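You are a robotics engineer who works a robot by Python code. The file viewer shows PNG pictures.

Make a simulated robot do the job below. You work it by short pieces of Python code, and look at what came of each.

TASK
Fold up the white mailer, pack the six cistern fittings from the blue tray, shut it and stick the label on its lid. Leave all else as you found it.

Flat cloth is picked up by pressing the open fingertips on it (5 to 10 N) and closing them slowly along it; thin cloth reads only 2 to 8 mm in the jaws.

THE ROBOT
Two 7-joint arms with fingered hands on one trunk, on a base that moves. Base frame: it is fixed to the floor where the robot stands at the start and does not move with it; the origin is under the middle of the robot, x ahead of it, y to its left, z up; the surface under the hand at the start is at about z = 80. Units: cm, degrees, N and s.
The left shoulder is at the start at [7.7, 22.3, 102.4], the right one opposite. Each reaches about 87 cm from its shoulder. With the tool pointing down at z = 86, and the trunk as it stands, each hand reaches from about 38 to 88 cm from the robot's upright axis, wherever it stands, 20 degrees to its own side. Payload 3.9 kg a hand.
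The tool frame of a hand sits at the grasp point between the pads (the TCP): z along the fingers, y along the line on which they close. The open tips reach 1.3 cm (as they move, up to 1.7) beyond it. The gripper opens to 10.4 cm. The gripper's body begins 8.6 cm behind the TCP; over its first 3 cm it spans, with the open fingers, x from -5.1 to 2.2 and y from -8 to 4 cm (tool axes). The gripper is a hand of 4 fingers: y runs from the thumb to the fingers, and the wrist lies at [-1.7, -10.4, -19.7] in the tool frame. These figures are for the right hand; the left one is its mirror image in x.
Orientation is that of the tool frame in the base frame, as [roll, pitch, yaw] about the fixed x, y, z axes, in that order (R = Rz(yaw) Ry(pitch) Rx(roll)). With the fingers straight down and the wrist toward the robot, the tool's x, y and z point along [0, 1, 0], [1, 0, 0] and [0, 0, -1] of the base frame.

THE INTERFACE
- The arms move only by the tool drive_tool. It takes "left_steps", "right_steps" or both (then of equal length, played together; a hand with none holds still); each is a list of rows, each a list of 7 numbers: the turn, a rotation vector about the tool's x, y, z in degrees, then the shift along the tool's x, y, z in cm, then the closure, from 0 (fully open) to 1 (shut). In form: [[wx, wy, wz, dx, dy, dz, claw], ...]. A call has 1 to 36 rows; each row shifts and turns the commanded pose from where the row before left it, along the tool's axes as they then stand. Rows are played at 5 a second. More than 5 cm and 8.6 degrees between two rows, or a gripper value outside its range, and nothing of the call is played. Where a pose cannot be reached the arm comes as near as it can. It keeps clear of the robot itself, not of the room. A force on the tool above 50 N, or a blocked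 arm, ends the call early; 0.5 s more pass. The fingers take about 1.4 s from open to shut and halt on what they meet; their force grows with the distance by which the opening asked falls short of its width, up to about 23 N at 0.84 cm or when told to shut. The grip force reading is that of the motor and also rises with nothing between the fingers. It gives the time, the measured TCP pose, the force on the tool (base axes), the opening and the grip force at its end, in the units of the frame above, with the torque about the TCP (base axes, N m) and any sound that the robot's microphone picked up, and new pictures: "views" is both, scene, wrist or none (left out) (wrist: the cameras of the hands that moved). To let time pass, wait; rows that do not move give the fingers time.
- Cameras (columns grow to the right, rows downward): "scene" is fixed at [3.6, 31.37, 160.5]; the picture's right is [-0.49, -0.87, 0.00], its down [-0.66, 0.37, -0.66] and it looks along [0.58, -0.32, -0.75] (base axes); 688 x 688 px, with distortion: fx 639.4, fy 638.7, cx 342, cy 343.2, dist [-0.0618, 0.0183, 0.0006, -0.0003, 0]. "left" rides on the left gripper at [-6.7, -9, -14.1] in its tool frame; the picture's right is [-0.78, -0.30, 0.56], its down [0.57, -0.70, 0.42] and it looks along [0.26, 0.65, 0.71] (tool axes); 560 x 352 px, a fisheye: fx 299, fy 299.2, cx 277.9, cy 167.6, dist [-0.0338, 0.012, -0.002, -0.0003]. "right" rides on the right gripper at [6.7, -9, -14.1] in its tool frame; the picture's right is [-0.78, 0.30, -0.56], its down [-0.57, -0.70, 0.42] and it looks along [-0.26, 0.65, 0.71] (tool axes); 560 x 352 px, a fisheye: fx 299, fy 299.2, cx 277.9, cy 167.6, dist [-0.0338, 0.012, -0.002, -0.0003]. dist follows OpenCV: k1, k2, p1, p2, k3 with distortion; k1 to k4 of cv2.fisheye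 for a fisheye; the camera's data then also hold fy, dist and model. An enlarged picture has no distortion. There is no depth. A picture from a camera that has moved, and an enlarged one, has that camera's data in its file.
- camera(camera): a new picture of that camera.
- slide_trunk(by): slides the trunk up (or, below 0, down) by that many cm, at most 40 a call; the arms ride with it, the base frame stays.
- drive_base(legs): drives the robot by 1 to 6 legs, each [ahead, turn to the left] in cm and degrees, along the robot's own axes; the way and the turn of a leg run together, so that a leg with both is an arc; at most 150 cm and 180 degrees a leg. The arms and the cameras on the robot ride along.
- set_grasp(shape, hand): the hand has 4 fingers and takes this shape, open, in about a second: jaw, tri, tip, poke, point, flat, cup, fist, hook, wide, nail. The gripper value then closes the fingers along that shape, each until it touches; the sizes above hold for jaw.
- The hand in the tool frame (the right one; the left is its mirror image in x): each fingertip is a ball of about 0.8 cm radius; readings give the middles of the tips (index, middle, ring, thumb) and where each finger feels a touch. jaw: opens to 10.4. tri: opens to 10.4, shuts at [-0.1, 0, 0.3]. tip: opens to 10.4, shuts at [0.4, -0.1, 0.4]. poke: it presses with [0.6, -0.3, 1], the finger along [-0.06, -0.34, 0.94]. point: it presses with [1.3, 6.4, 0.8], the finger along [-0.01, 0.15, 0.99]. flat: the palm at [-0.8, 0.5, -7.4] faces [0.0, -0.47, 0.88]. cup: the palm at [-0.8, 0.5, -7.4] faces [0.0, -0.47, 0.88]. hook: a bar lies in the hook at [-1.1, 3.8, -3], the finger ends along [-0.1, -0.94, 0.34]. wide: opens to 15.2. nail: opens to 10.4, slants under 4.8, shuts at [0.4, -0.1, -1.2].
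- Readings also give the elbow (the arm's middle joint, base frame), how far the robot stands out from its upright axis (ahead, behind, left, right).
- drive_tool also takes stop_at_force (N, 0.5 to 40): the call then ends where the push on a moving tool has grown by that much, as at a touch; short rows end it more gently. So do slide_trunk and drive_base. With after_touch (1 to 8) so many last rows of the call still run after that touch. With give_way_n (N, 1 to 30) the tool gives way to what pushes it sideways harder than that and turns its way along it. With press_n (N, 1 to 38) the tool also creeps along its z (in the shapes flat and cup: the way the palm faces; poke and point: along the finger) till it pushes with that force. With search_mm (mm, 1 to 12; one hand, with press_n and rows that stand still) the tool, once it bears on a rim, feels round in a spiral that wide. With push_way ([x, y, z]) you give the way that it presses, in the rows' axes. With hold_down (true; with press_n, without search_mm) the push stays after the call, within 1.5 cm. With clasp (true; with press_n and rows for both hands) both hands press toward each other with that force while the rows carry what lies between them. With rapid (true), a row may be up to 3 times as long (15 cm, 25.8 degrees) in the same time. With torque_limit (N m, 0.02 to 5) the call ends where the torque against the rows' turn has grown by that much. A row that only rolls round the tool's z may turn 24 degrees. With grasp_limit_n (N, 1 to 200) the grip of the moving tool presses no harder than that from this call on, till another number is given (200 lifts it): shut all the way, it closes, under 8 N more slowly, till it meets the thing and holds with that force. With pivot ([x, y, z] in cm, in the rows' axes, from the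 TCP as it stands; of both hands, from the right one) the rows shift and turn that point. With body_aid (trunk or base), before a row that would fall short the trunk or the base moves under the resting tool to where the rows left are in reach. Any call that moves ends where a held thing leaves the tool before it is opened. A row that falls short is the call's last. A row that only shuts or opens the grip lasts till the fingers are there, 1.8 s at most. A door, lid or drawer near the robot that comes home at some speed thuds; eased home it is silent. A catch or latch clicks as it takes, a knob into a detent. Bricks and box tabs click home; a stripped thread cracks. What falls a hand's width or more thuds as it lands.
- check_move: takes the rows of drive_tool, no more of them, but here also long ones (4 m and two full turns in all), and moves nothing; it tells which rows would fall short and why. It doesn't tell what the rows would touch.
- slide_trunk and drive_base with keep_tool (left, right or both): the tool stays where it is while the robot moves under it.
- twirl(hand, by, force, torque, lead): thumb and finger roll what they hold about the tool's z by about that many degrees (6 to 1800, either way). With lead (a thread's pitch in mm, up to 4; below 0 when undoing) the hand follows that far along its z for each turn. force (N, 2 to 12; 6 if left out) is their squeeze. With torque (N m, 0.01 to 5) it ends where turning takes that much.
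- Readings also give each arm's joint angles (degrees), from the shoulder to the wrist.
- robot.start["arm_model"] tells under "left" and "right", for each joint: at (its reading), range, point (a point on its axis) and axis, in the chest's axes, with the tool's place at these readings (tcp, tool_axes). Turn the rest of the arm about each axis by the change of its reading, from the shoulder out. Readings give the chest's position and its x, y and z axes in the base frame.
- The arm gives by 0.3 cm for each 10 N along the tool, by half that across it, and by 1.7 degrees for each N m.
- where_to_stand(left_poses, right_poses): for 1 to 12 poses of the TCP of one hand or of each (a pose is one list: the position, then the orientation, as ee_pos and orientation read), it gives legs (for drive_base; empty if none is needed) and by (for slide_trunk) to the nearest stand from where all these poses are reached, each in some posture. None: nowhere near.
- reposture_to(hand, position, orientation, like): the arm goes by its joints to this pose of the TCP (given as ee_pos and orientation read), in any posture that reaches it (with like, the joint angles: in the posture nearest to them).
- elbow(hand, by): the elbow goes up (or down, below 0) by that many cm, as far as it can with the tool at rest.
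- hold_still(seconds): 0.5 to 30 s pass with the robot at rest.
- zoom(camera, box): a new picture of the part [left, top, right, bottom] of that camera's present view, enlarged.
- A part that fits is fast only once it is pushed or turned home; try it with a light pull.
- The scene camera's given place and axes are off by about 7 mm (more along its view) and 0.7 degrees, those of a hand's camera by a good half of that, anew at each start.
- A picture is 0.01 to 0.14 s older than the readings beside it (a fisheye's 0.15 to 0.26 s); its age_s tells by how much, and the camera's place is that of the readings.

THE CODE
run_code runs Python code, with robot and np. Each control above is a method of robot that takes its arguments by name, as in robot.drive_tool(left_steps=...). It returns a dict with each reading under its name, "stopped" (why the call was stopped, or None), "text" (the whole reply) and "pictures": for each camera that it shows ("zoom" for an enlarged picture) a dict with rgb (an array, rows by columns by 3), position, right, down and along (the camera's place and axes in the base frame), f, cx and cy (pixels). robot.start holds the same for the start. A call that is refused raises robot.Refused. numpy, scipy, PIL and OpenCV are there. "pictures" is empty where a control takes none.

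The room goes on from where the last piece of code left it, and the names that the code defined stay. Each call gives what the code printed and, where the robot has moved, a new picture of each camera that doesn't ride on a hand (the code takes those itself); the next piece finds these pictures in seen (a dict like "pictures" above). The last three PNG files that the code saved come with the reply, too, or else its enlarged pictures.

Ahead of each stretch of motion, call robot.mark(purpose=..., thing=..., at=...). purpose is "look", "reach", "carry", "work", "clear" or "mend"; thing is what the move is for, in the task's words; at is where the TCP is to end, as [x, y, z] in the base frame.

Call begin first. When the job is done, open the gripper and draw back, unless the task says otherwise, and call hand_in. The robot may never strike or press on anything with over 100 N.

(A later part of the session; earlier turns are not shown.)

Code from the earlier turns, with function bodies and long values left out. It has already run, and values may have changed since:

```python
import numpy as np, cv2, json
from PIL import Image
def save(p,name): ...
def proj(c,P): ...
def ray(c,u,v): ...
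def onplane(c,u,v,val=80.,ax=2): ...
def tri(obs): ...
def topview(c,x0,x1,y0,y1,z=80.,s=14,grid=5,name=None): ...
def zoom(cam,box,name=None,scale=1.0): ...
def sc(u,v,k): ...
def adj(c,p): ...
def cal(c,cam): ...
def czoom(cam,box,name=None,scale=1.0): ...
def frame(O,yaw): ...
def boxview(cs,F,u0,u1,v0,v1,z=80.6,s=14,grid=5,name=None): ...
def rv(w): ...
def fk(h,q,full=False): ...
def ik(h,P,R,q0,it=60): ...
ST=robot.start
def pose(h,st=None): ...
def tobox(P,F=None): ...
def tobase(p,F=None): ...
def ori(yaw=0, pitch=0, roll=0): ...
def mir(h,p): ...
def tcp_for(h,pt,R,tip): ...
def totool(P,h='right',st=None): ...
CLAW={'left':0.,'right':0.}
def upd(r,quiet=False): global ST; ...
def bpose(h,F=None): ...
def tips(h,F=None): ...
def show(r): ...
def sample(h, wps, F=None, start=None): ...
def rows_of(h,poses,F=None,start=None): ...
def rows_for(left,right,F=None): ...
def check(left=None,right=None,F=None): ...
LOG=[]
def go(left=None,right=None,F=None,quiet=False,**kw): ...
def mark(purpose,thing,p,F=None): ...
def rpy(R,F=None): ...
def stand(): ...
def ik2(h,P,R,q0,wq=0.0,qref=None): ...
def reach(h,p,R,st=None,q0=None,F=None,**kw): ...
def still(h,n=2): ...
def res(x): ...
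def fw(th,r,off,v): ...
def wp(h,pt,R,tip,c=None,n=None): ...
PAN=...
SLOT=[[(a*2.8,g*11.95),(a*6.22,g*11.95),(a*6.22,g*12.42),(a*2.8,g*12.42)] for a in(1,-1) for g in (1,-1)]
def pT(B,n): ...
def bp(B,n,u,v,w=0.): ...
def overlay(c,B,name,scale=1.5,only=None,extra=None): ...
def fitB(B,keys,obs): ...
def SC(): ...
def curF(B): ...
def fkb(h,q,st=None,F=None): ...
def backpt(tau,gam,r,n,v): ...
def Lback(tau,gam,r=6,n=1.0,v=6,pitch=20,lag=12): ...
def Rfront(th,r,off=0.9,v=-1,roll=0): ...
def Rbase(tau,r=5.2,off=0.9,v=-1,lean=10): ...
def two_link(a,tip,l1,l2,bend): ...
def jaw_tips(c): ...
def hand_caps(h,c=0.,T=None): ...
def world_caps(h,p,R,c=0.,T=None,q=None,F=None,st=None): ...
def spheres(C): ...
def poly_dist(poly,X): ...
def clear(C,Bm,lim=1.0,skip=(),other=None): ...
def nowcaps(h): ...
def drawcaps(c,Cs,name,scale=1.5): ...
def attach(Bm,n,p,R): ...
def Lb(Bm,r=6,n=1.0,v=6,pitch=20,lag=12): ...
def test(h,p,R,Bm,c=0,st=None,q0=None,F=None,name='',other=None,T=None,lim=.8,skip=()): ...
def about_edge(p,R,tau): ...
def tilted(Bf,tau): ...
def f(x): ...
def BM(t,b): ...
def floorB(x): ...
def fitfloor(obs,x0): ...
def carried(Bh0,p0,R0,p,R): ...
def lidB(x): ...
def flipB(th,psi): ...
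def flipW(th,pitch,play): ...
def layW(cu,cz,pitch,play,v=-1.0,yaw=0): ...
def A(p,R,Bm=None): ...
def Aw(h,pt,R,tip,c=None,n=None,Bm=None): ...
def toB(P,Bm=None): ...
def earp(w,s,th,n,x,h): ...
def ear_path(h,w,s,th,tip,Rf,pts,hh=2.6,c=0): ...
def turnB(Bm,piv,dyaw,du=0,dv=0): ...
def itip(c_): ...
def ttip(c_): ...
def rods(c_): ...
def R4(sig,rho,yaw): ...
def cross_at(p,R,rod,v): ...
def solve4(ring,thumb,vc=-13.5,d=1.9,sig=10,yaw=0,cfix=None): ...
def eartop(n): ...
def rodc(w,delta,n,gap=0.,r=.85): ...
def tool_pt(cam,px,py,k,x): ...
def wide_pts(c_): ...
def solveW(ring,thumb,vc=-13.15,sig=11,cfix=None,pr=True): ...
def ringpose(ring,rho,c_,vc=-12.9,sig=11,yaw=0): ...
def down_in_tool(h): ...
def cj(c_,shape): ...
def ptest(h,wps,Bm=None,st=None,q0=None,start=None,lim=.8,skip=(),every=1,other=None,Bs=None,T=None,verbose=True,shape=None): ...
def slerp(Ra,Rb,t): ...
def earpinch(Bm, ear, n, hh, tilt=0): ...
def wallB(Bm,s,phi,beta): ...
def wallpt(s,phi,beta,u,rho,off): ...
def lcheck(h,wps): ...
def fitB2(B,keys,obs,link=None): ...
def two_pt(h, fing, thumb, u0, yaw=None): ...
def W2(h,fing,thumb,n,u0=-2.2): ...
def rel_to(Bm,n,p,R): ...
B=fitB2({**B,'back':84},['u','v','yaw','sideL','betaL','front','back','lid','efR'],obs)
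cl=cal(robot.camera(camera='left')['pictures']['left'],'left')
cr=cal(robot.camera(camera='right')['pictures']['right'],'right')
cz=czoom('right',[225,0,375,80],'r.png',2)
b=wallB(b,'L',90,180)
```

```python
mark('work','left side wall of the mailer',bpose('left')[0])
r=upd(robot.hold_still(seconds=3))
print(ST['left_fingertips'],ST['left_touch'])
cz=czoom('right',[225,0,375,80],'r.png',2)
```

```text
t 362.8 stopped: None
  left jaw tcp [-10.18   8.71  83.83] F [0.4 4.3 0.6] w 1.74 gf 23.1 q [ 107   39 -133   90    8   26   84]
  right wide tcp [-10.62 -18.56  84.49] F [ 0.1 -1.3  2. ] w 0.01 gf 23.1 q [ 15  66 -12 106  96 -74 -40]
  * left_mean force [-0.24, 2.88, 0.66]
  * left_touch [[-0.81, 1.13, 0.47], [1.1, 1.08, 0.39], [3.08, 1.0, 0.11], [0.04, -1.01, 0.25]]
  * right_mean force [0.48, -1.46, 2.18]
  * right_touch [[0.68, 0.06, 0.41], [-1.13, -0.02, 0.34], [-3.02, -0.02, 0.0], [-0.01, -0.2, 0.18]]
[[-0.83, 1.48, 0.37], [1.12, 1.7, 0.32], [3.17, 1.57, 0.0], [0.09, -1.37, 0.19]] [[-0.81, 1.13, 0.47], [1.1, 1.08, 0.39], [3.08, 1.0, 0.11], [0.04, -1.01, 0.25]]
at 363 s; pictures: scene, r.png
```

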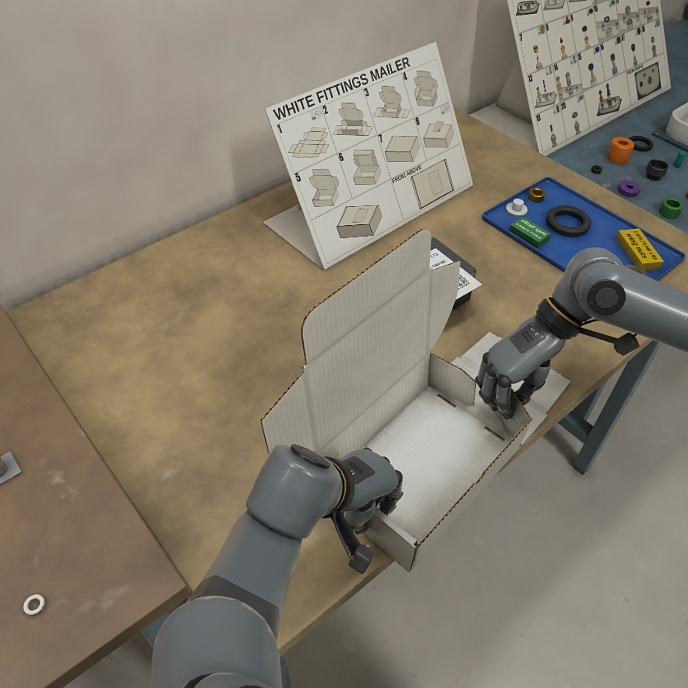

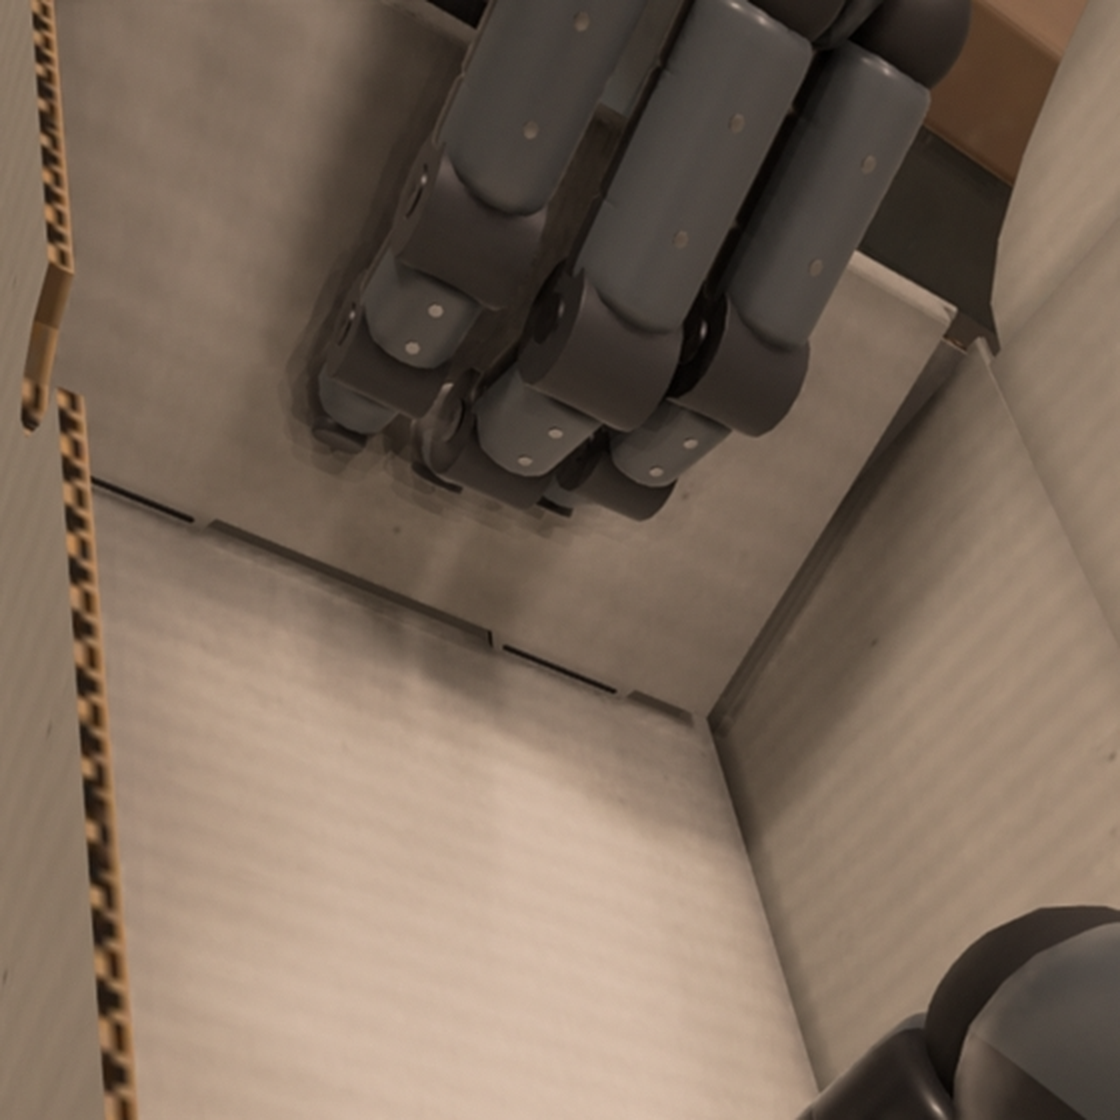

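```python
cs=czoom('scene',[340,330,560,590],'s.png',1.5)
overlay(cs,{**wallB(B,'L',91,168),'back':88},'s2.png',1.5)
```

```text
at 363 s; pictures: s.png, s2.png
```

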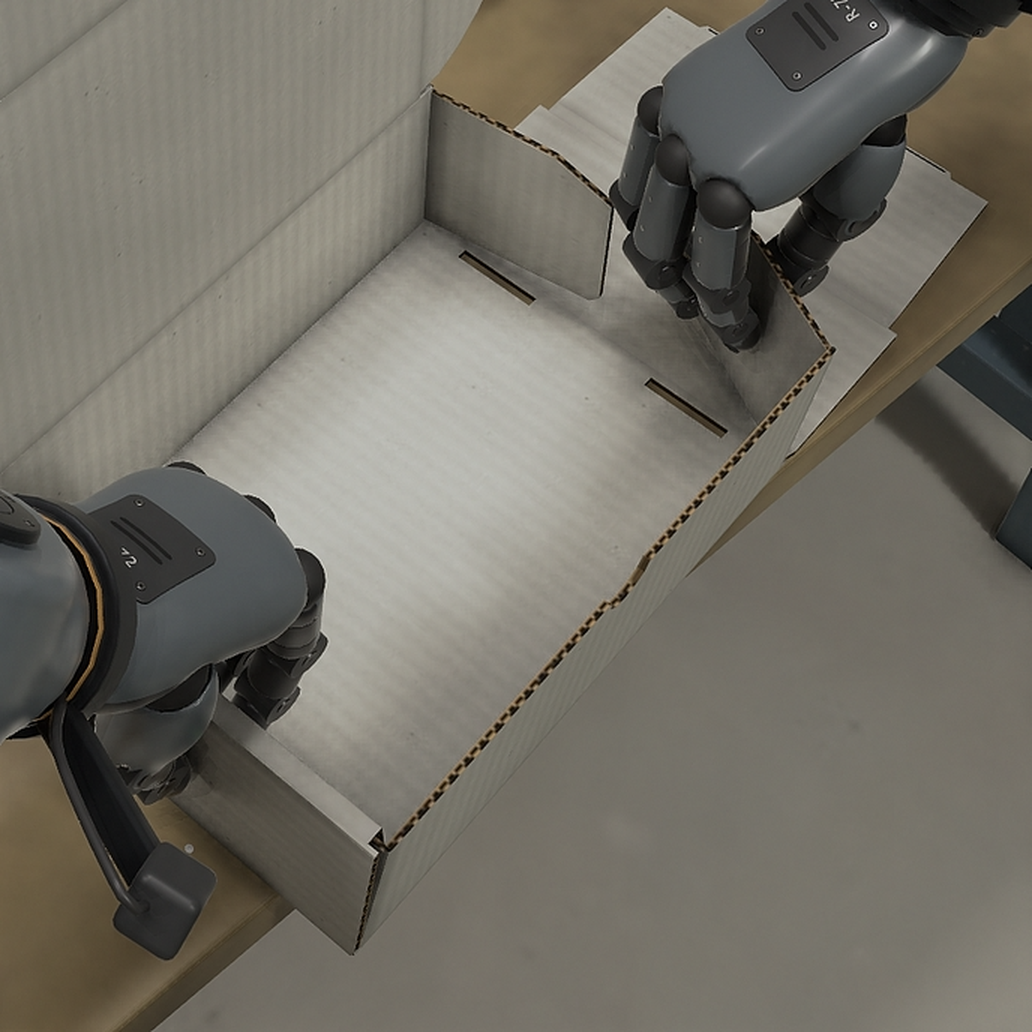

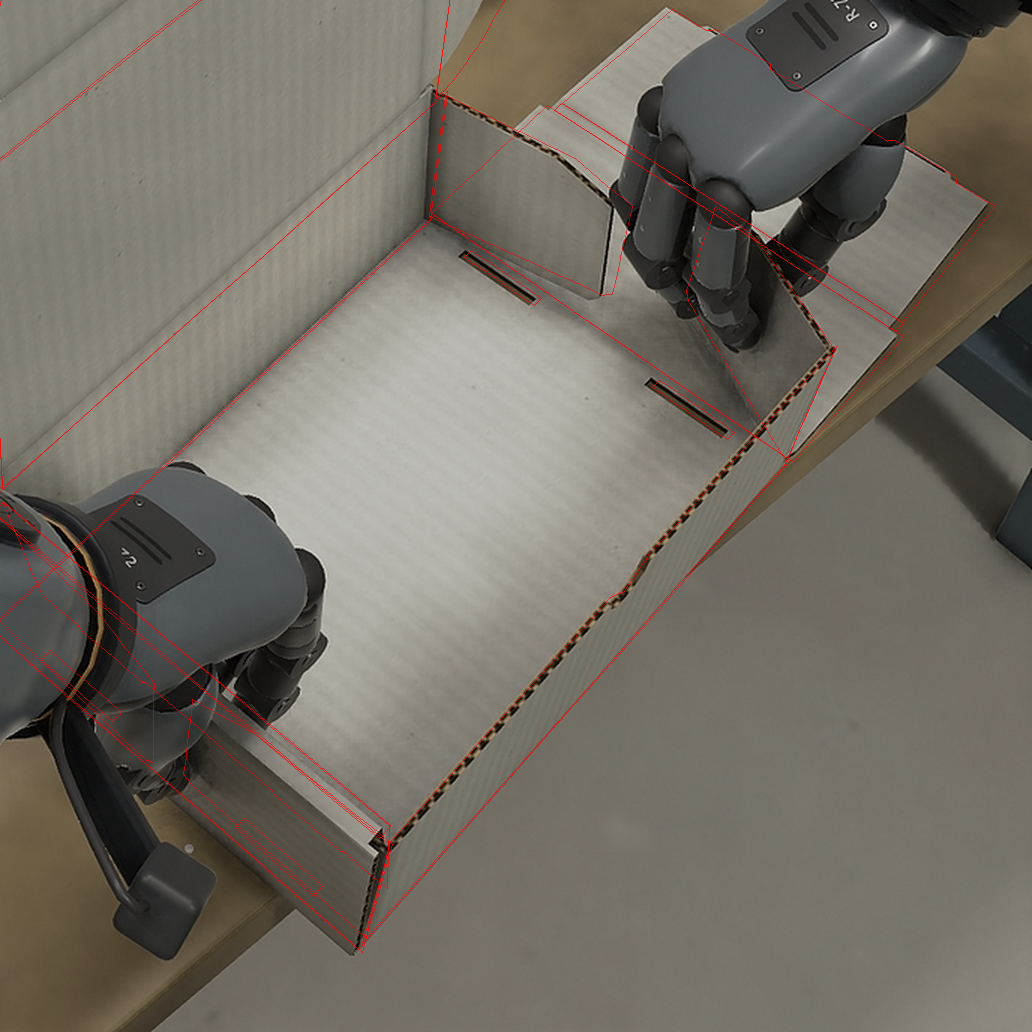

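```python
B=wallB({**B,'v':-3.35,'back':88},'L',90,168)
R=ori(-90,0)
p0=toB(bpose('left')[0],B); print(p0)
w=[(*A([p0[0],12.0,83.7],R),.72,1),(*A([p0[0],11.85,81.8],R),.70,2)]
mark('work','left inner wall of the mailer',A([p0[0],12.7,81.8],R)[0])
r=go(left=w)
print(ST['left_fingertips'],ST.get('left_touch'))
```

```text
[-0.60964695 12.22221532 83.83      ]
t 364.3 stopped: None
  left jaw tcp [-10.33   7.97  81.9 ] F [-0.   0.3  1.3] w 2.99 gf 0.1 q [ 104   37 -132   88    8   25   82]
  right wide tcp [-10.65 -18.6   84.47] F [-0.4 -0.7  1.5] w 0.01 gf 22.7 q [ 15  66 -12 106  96 -74 -40]
  * left_touch [[-0.88, 1.71, 0.62], None, None, None]
  * right_touch [[0.68, 0.13, 0.39], [-1.08, 0.0, 0.29], [-3.01, 0.02, -0.11], [-0.08, -0.17, 0.18]]
  * left joints allow a turn about the tool's z of [170.0, -190.0]
[[-0.92, 2.34, 0.4], [1.18, 2.34, 0.23], [3.14, 2.24, -0.05], [0.0, -2.3, 0.12]] [[-0.88, 1.71, 0.62], None, None, None]
at 364 s; pictures: scene
```

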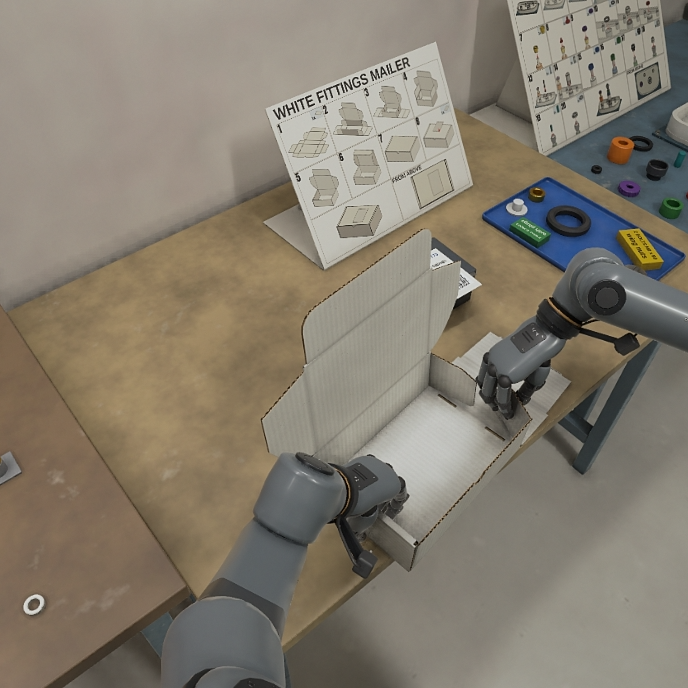

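```python
w=[(*A([p0[0],12.2,81.9],R),.85,2),(*A([p0[0],12.65,81.9],R),1,2),(*A([p0[0],12.65,81.9],R),1,4)]
r=go(left=w)
print(ST['left_fingertips'],ST.get('left_touch'),toB(bpose('left')[0],B))
cz=czoom('right',[225,0,375,80],'r.png',2)
```

```text
t 366.6 stopped: None
  left jaw tcp [-9.92  9.36 81.85] F [ 0.2  2.8 -0.3] w 1.7 gf 23.4 q [ 104   38 -133   88    8   26   82]
  right wide tcp [-10.59 -18.62  84.47] F [ 0.8 -2.   2.7] w 0.01 gf 22.8 q [ 15  66 -12 106  96 -74 -40]
  * left_mean force [-0.08, 0.96, -0.04]
  * left_touch [[-0.79, 1.08, 0.35], [1.03, 1.11, 0.18], [3.14, 1.2, -0.06], [0.03, 0.17, 0.07]]
  * right_mean force [0.11, -0.33, 2.48]
  * right_touch [[0.67, 0.12, 0.35], [-1.16, -0.06, 0.3], [-3.01, -0.06, 0.02], [-0.07, -0.21, 0.23]]
  * left joints allow a turn about the tool's z of [170.0, -200.0]
[[-0.81, 1.46, 0.27], [1.1, 1.7, 0.17], [3.14, 1.81, -0.02], [0.0, -0.38, -0.03]] [[-0.79, 1.08, 0.35], [1.03, 1.11, 0.18], [3.14, 1.2, -0.06], [0.03, 0.17, 0.07]] [-0.26894005 12.83834746 81.85      ]
at 367 s; pictures: scene, r.png
```

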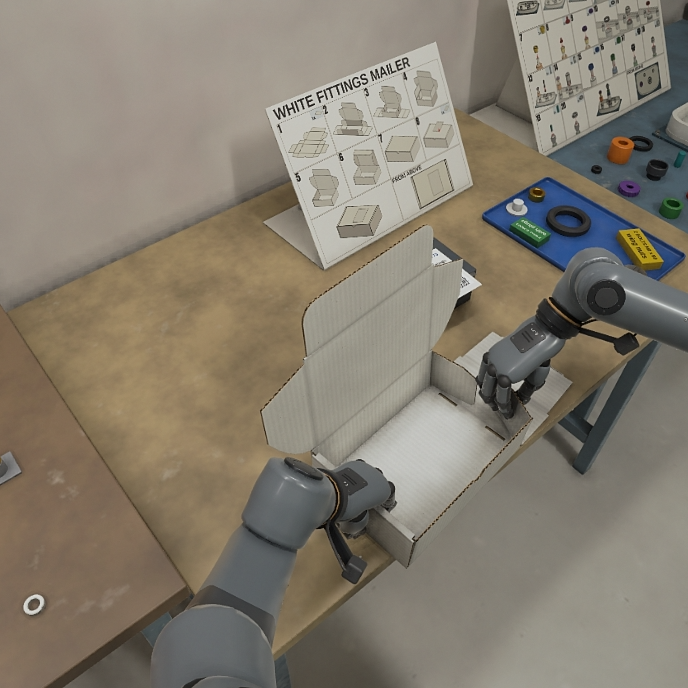

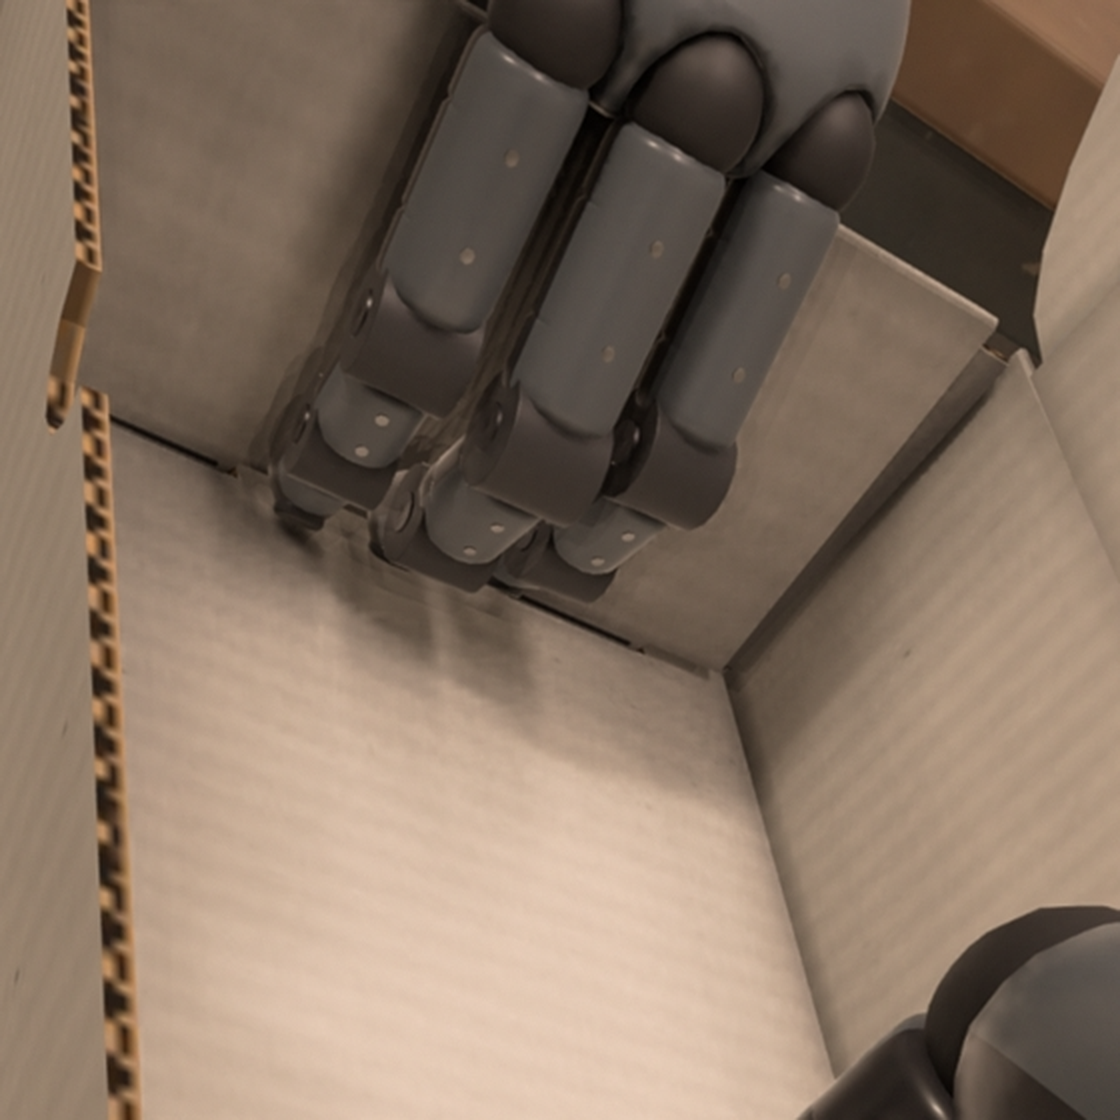

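```python
print(LOG[-1]['text'])
cz2=czoom('right',[285,35,335,65],'r2.png',2)
cs=czoom('scene',[290,420,430,580],'s.png',1.5)
```

```text
time_s: 366.6
left_ee_pos: [35.53, 10.3, 81.85]
left_orientation: [-179.6, -0.1, 17.9]
left_force: [-0.3, 2.8, -0.3]
left_mean force: [-0.08, 0.96, -0.04]
left_torque: [-0.02, -0.02, -0.03]
left_grip_width: 1.7
left_finger_force: 23.4
left_shape: jaw
left_fingertips: [[-0.81, 1.46, 0.27], [1.1, 1.7, 0.17], [3.14, 1.81, -0.02], [0.0, -0.38, -0.03]]
left_touch: [[-0.79, 1.08, 0.35], [1.03, 1.11, 0.18], [3.14, 1.2, -0.06], [0.03, 0.17, 0.07]]
left_joint angles: [104.5, 37.9, -132.8, 88.2, 7.7, 25.7, 82.2]
left_elbow: [10.37, 34.79, 122.79]
right_ee_pos: [40.0, -17.33, 84.47]
right_orientation: [-179.7, -5.7, 170.1]
right_force: [1.1, -1.8, 2.7]
right_mean force: [0.11, -0.33, 2.48]
right_torque: [0.04, 0.01, 0.1]
right_grip_width: 0.01
right_finger_force: 22.8
right_shape: wide
right_fingertips: [[0.75, 0.65, 0.38], [-1.15, 0.6, 0.23], [-2.98, 0.47, 0.04], [-0.06, -0.87, 0.3]]
right_touch: [[0.67, 0.12, 0.35], [-1.16, -0.06, 0.3], [-3.01, -0.06, 0.02], [-0.07, -0.21, 0.23]]
right_joint angles: [15.2, 66.0, -12.1, 106.3, 96.5, -74.3, -39.6]
right_elbow: [10.08, -43.6, 102.17]
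left joints allow a turn about the tool's z of: [170.0, -200.0]
trunk travel left (down, up): [-58.3, 35.7]
robot x, y, heading: [-17.53, -1.86, 15.5]
stands out: [59.6, 23.8, 35.3, 55.6]
chest position: [-17.49, -1.78, 112.98]
chest axes: [[0.9638, 0.2667, -0.0001], [-0.2667, 0.9638, -0.0002], [0.0, 0.0002, 1.0]]
at 367 s; pictures: r2.png, s.png
```

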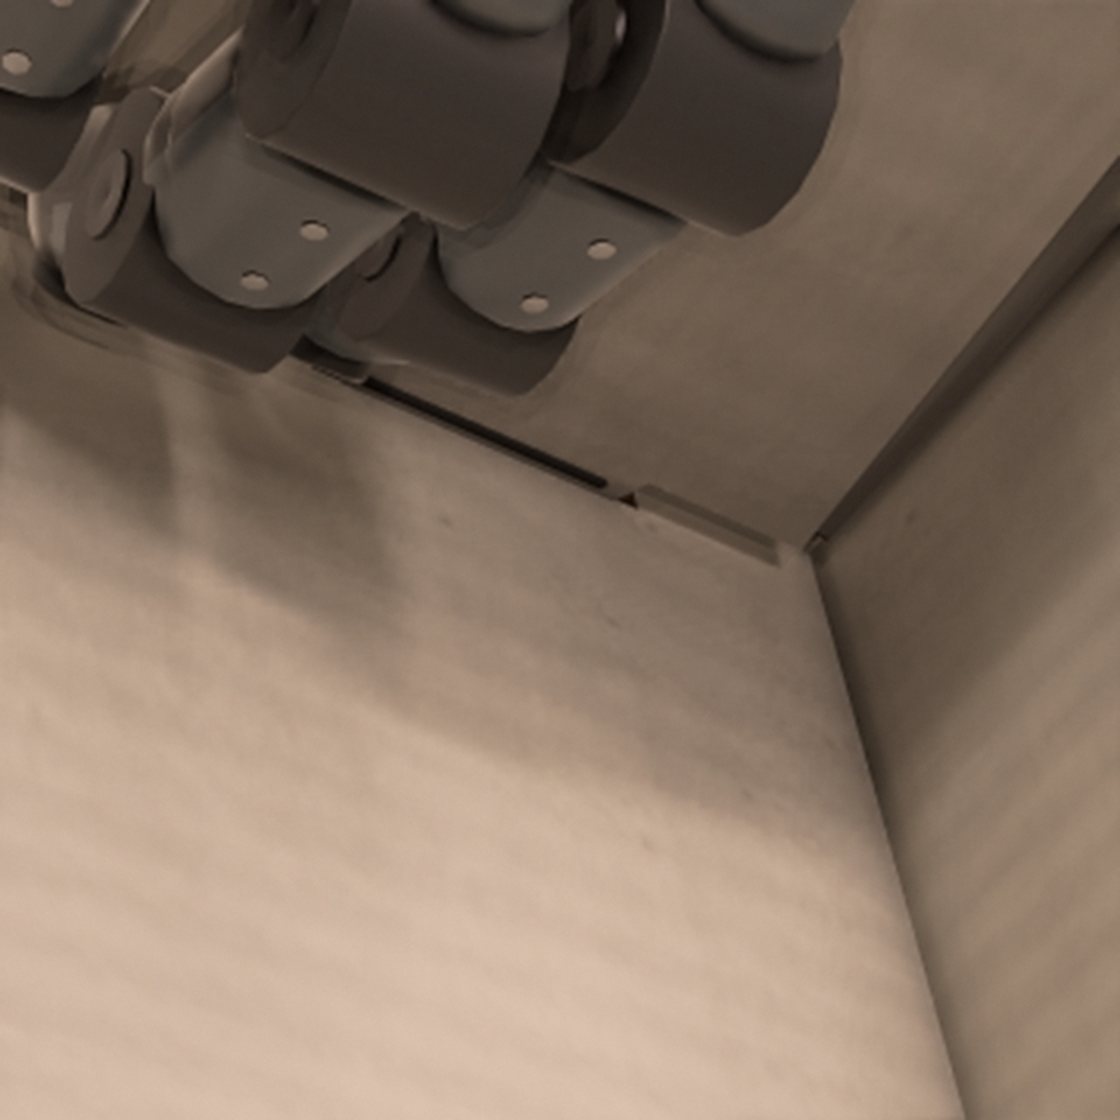

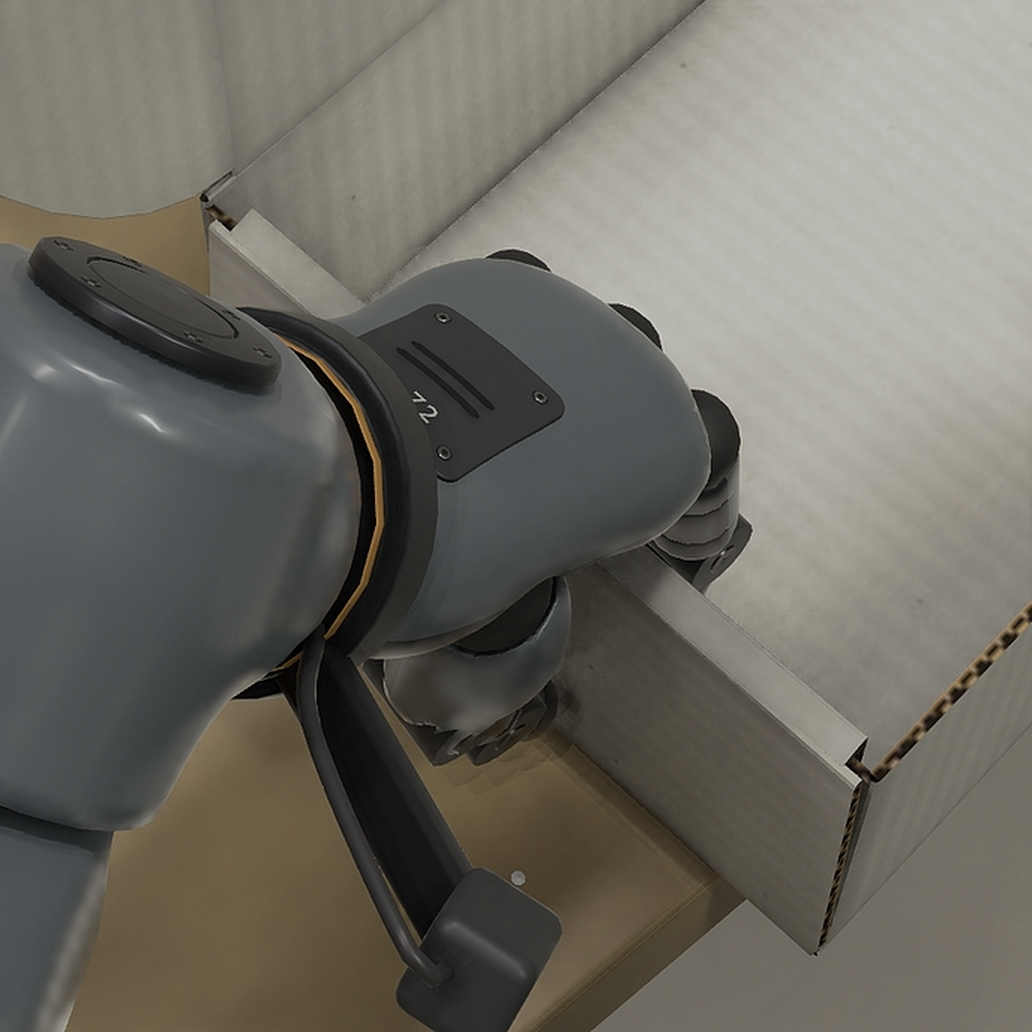

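```python
mark('work','left wall tabs into their slots',bpose('left')[0]-[0,0,.3])
r=robot.drive_tool(left_steps=[[0,0,0,0,0,0,1]]*7,press_n=16); LOG.append(r); upd(r)
print(ST['left_fingertips'],ST.get('left_touch'))
cz2=czoom('right',[285,35,335,65],'r2.png',2)
```

```text
t 368.2 stopped: None
  left jaw tcp [-10.04   9.37  81.48] F [-1.3  4.6 15. ] w 1.49 gf 23.0 q [ 103   38 -132   88    8   25   81]
  right wide tcp [-10.77 -18.36  84.49] F [ 0.  -2.6  1.6] w 0.01 gf 23.1 q [ 15  66 -12 106  96 -74 -40]
  * left_mean force [-2.4, 4.44, 12.55]
  * left_touch [[-0.89, 1.18, 0.51], [1.08, 1.02, 0.18], [3.03, 1.16, -0.01], [-0.05, 0.09, 0.0]]
  * right_mean force [1.07, -2.55, 1.49]
  * right_touch [[0.7, 0.12, 0.42], [-1.08, -0.09, 0.3], [-2.96, -0.02, 0.0], [0.03, -0.3, 0.23]]
  * left joints allow a turn about the tool's z of [100.0, -200.0]
[[-0.79, 1.54, 0.17], [1.12, 1.55, 0.22], [3.1, 1.72, -0.03], [0.0, -0.38, -0.03]] [[-0.89, 1.18, 0.51], [1.08, 1.02, 0.18], [3.03, 1.16, -0.01], [-0.05, 0.09, 0.0]]
at 368 s; pictures: scene, r2.png
```

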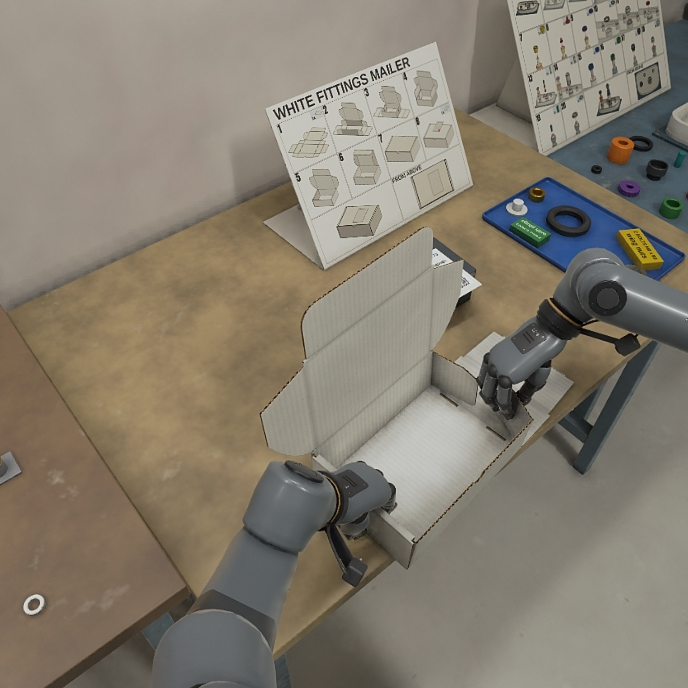

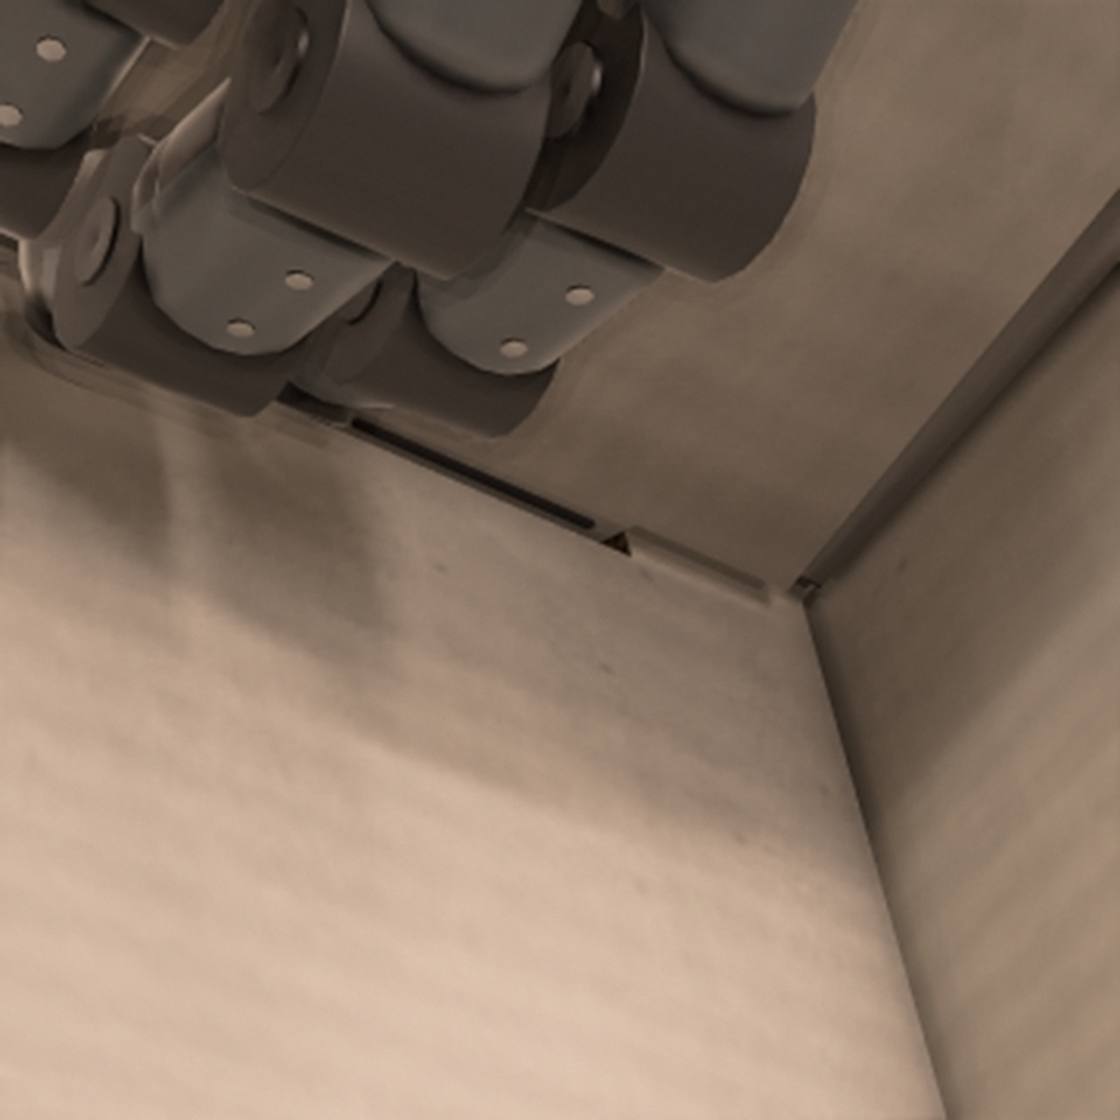

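```python
def pitch_about(h,piv,degs,dz=0):
    p,R=bpose(h); P=p+R@np.array(piv); out=[]
    ax=R[:,0]
    for d,z in zip(degs,np.linspace(0,dz,len(degs)+1)[1:] if np.isscalar(dz) else dz):
        R1=rv(-ax*np.radians(d))@R; out.append((P-R1@np.array(piv)+[0,0,z],R1,CLAW[h]))
    return out
P=pitch_about('left',[0,.6,.15],[3,8,13.5,19,23,24],dz=[.4,.6,.7,.75,.75,.75])
print(np.round(P[-1][1],2),np.round(ori(-90+6.9,24),2))
mark('work','top of the left wall',P[-1][0])
r=go(left=P,stop_at_force=25)
print(ST['left_fingertips'],ST.get('left_touch'))
cz2=czoom('right',[225,0,375,80],'r2.png',2)
```

```text
[[ 0.99  0.11  0.06]
 [ 0.12 -0.91 -0.4 ]
 [ 0.01  0.41 -0.91]] [[ 0.99  0.11  0.05]
 [ 0.12 -0.91 -0.4 ]
 [ 0.    0.41 -0.91]]
t 369.7 stopped: None
  left jaw tcp [-9.99  9.21 81.56] F [ 0.9 -8.   9.1] w 1.57 gf 22.5 q [  83   49 -114   89   11   27   63]
  right wide tcp [-10.61 -18.45  85.14] F [-1.5  0.8 12.6] w 0.01 gf 23.1 q [ 16  66 -12 107  97 -74 -39]
  * left_touch [[-1.07, 2.46, -6.1], [1.02, 0.82, -0.02], [3.49, 2.52, -6.06], [0.09, -0.29, 0.31]]
  * right_touch [[0.81, 0.19, 0.4], [-1.09, 0.06, 0.33], [-2.87, -0.12, -0.07], [-0.02, -0.17, 0.23]]
  * left joints allow a turn about the tool's z of [360.0, -190.0]
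[[-0.76, 1.38, 0.22], [1.09, 1.43, 0.33], [3.05, 1.59, -0.02], [0.14, -0.89, 0.13]] [[-1.07, 2.46, -6.1], [1.02, 0.82, -0.02], [3.49, 2.52, -6.06], [0.09, -0.29, 0.31]]
at 370 s; pictures: scene, r2.png
```

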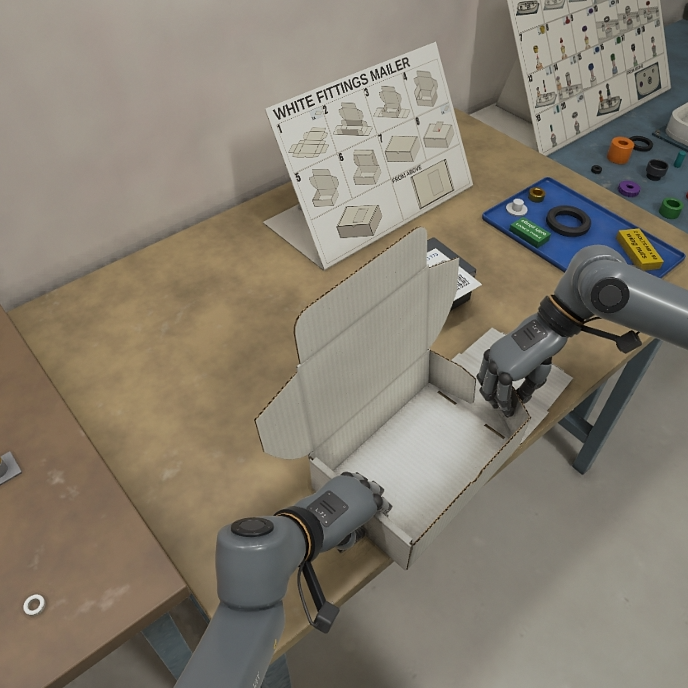

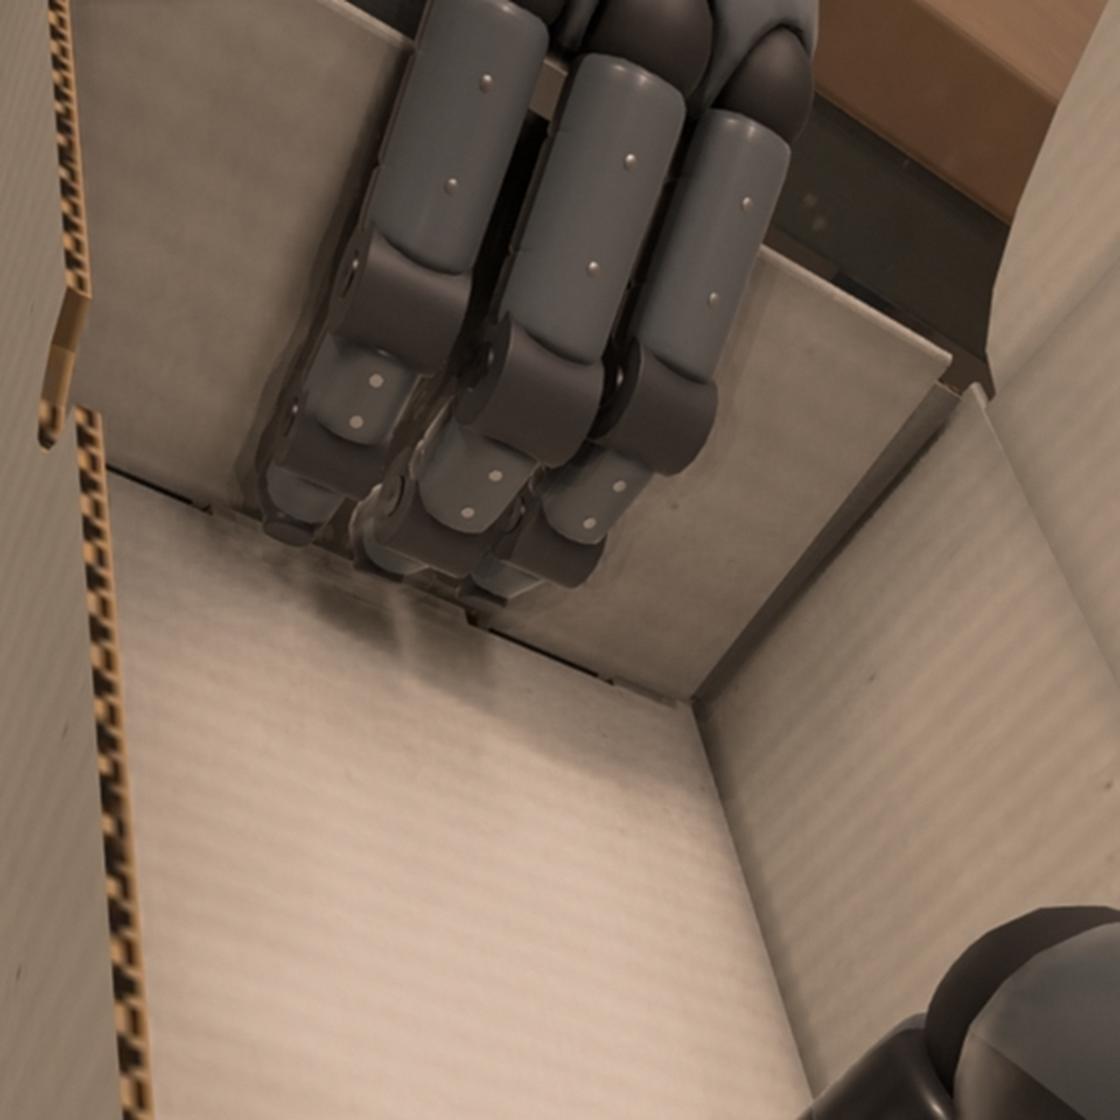

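```python
print(ST['left_torque'],ST['right_torque'],ST['left_orientation'])
cz2=czoom('right',[275,38,330,68],'r1.png',1.5)
P=pitch_about('left',[0,.6,.15],[-3.5,-7.5,-9],dz=[0,0,0])
mark('work','top of the left wall',P[-1][0])
r=go(left=P)
print(ST['left_fingertips'],ST.get('left_touch'),ST['left_torque'],ST['left_orientation'])
cz2=czoom('right',[275,35,330,65],'r2.png',1.5)
```

```text
[2.97, 1.05, 0.23] [-0.02, 0.0, 0.02] [161.2, -0.3, 18.2]
t 370.7 stopped: None
  left jaw tcp [-9.93  9.36 81.47] F [-0.6  4.4  6.7] w 1.43 gf 22.9 q [  89   47 -119   90    9   26   69]
  right wide tcp [-10.66 -18.45  84.52] F [ 1.  -0.8  1.5] w 0.01 gf 22.4 q [ 15  66 -12 106  97 -74 -40]
  * left_touch [[-1.13, 2.32, -6.09], [1.13, 0.99, 0.09], [3.08, 1.13, -0.2], [-0.01, -0.1, 0.22]]
  * right_touch [[0.83, 0.14, 0.44], [-1.12, -0.02, 0.33], [-2.84, -0.12, -0.1], [0.05, -0.25, 0.2]]
  * left joints allow a turn about the tool's z of [360.0, -180.0]
[[-0.76, 1.38, 0.22], [1.13, 1.5, 0.17], [3.05, 1.59, -0.02], [0.15, -0.58, 0.09]] [[-1.13, 2.32, -6.09], [1.13, 0.99, 0.09], [3.08, 1.13, -0.2], [-0.01, -0.1, 0.22]] [0.65, 0.16, -0.02] [166.5, -0.3, 18.1]
at 371 s; pictures: scene, r1.png, r2.png
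```

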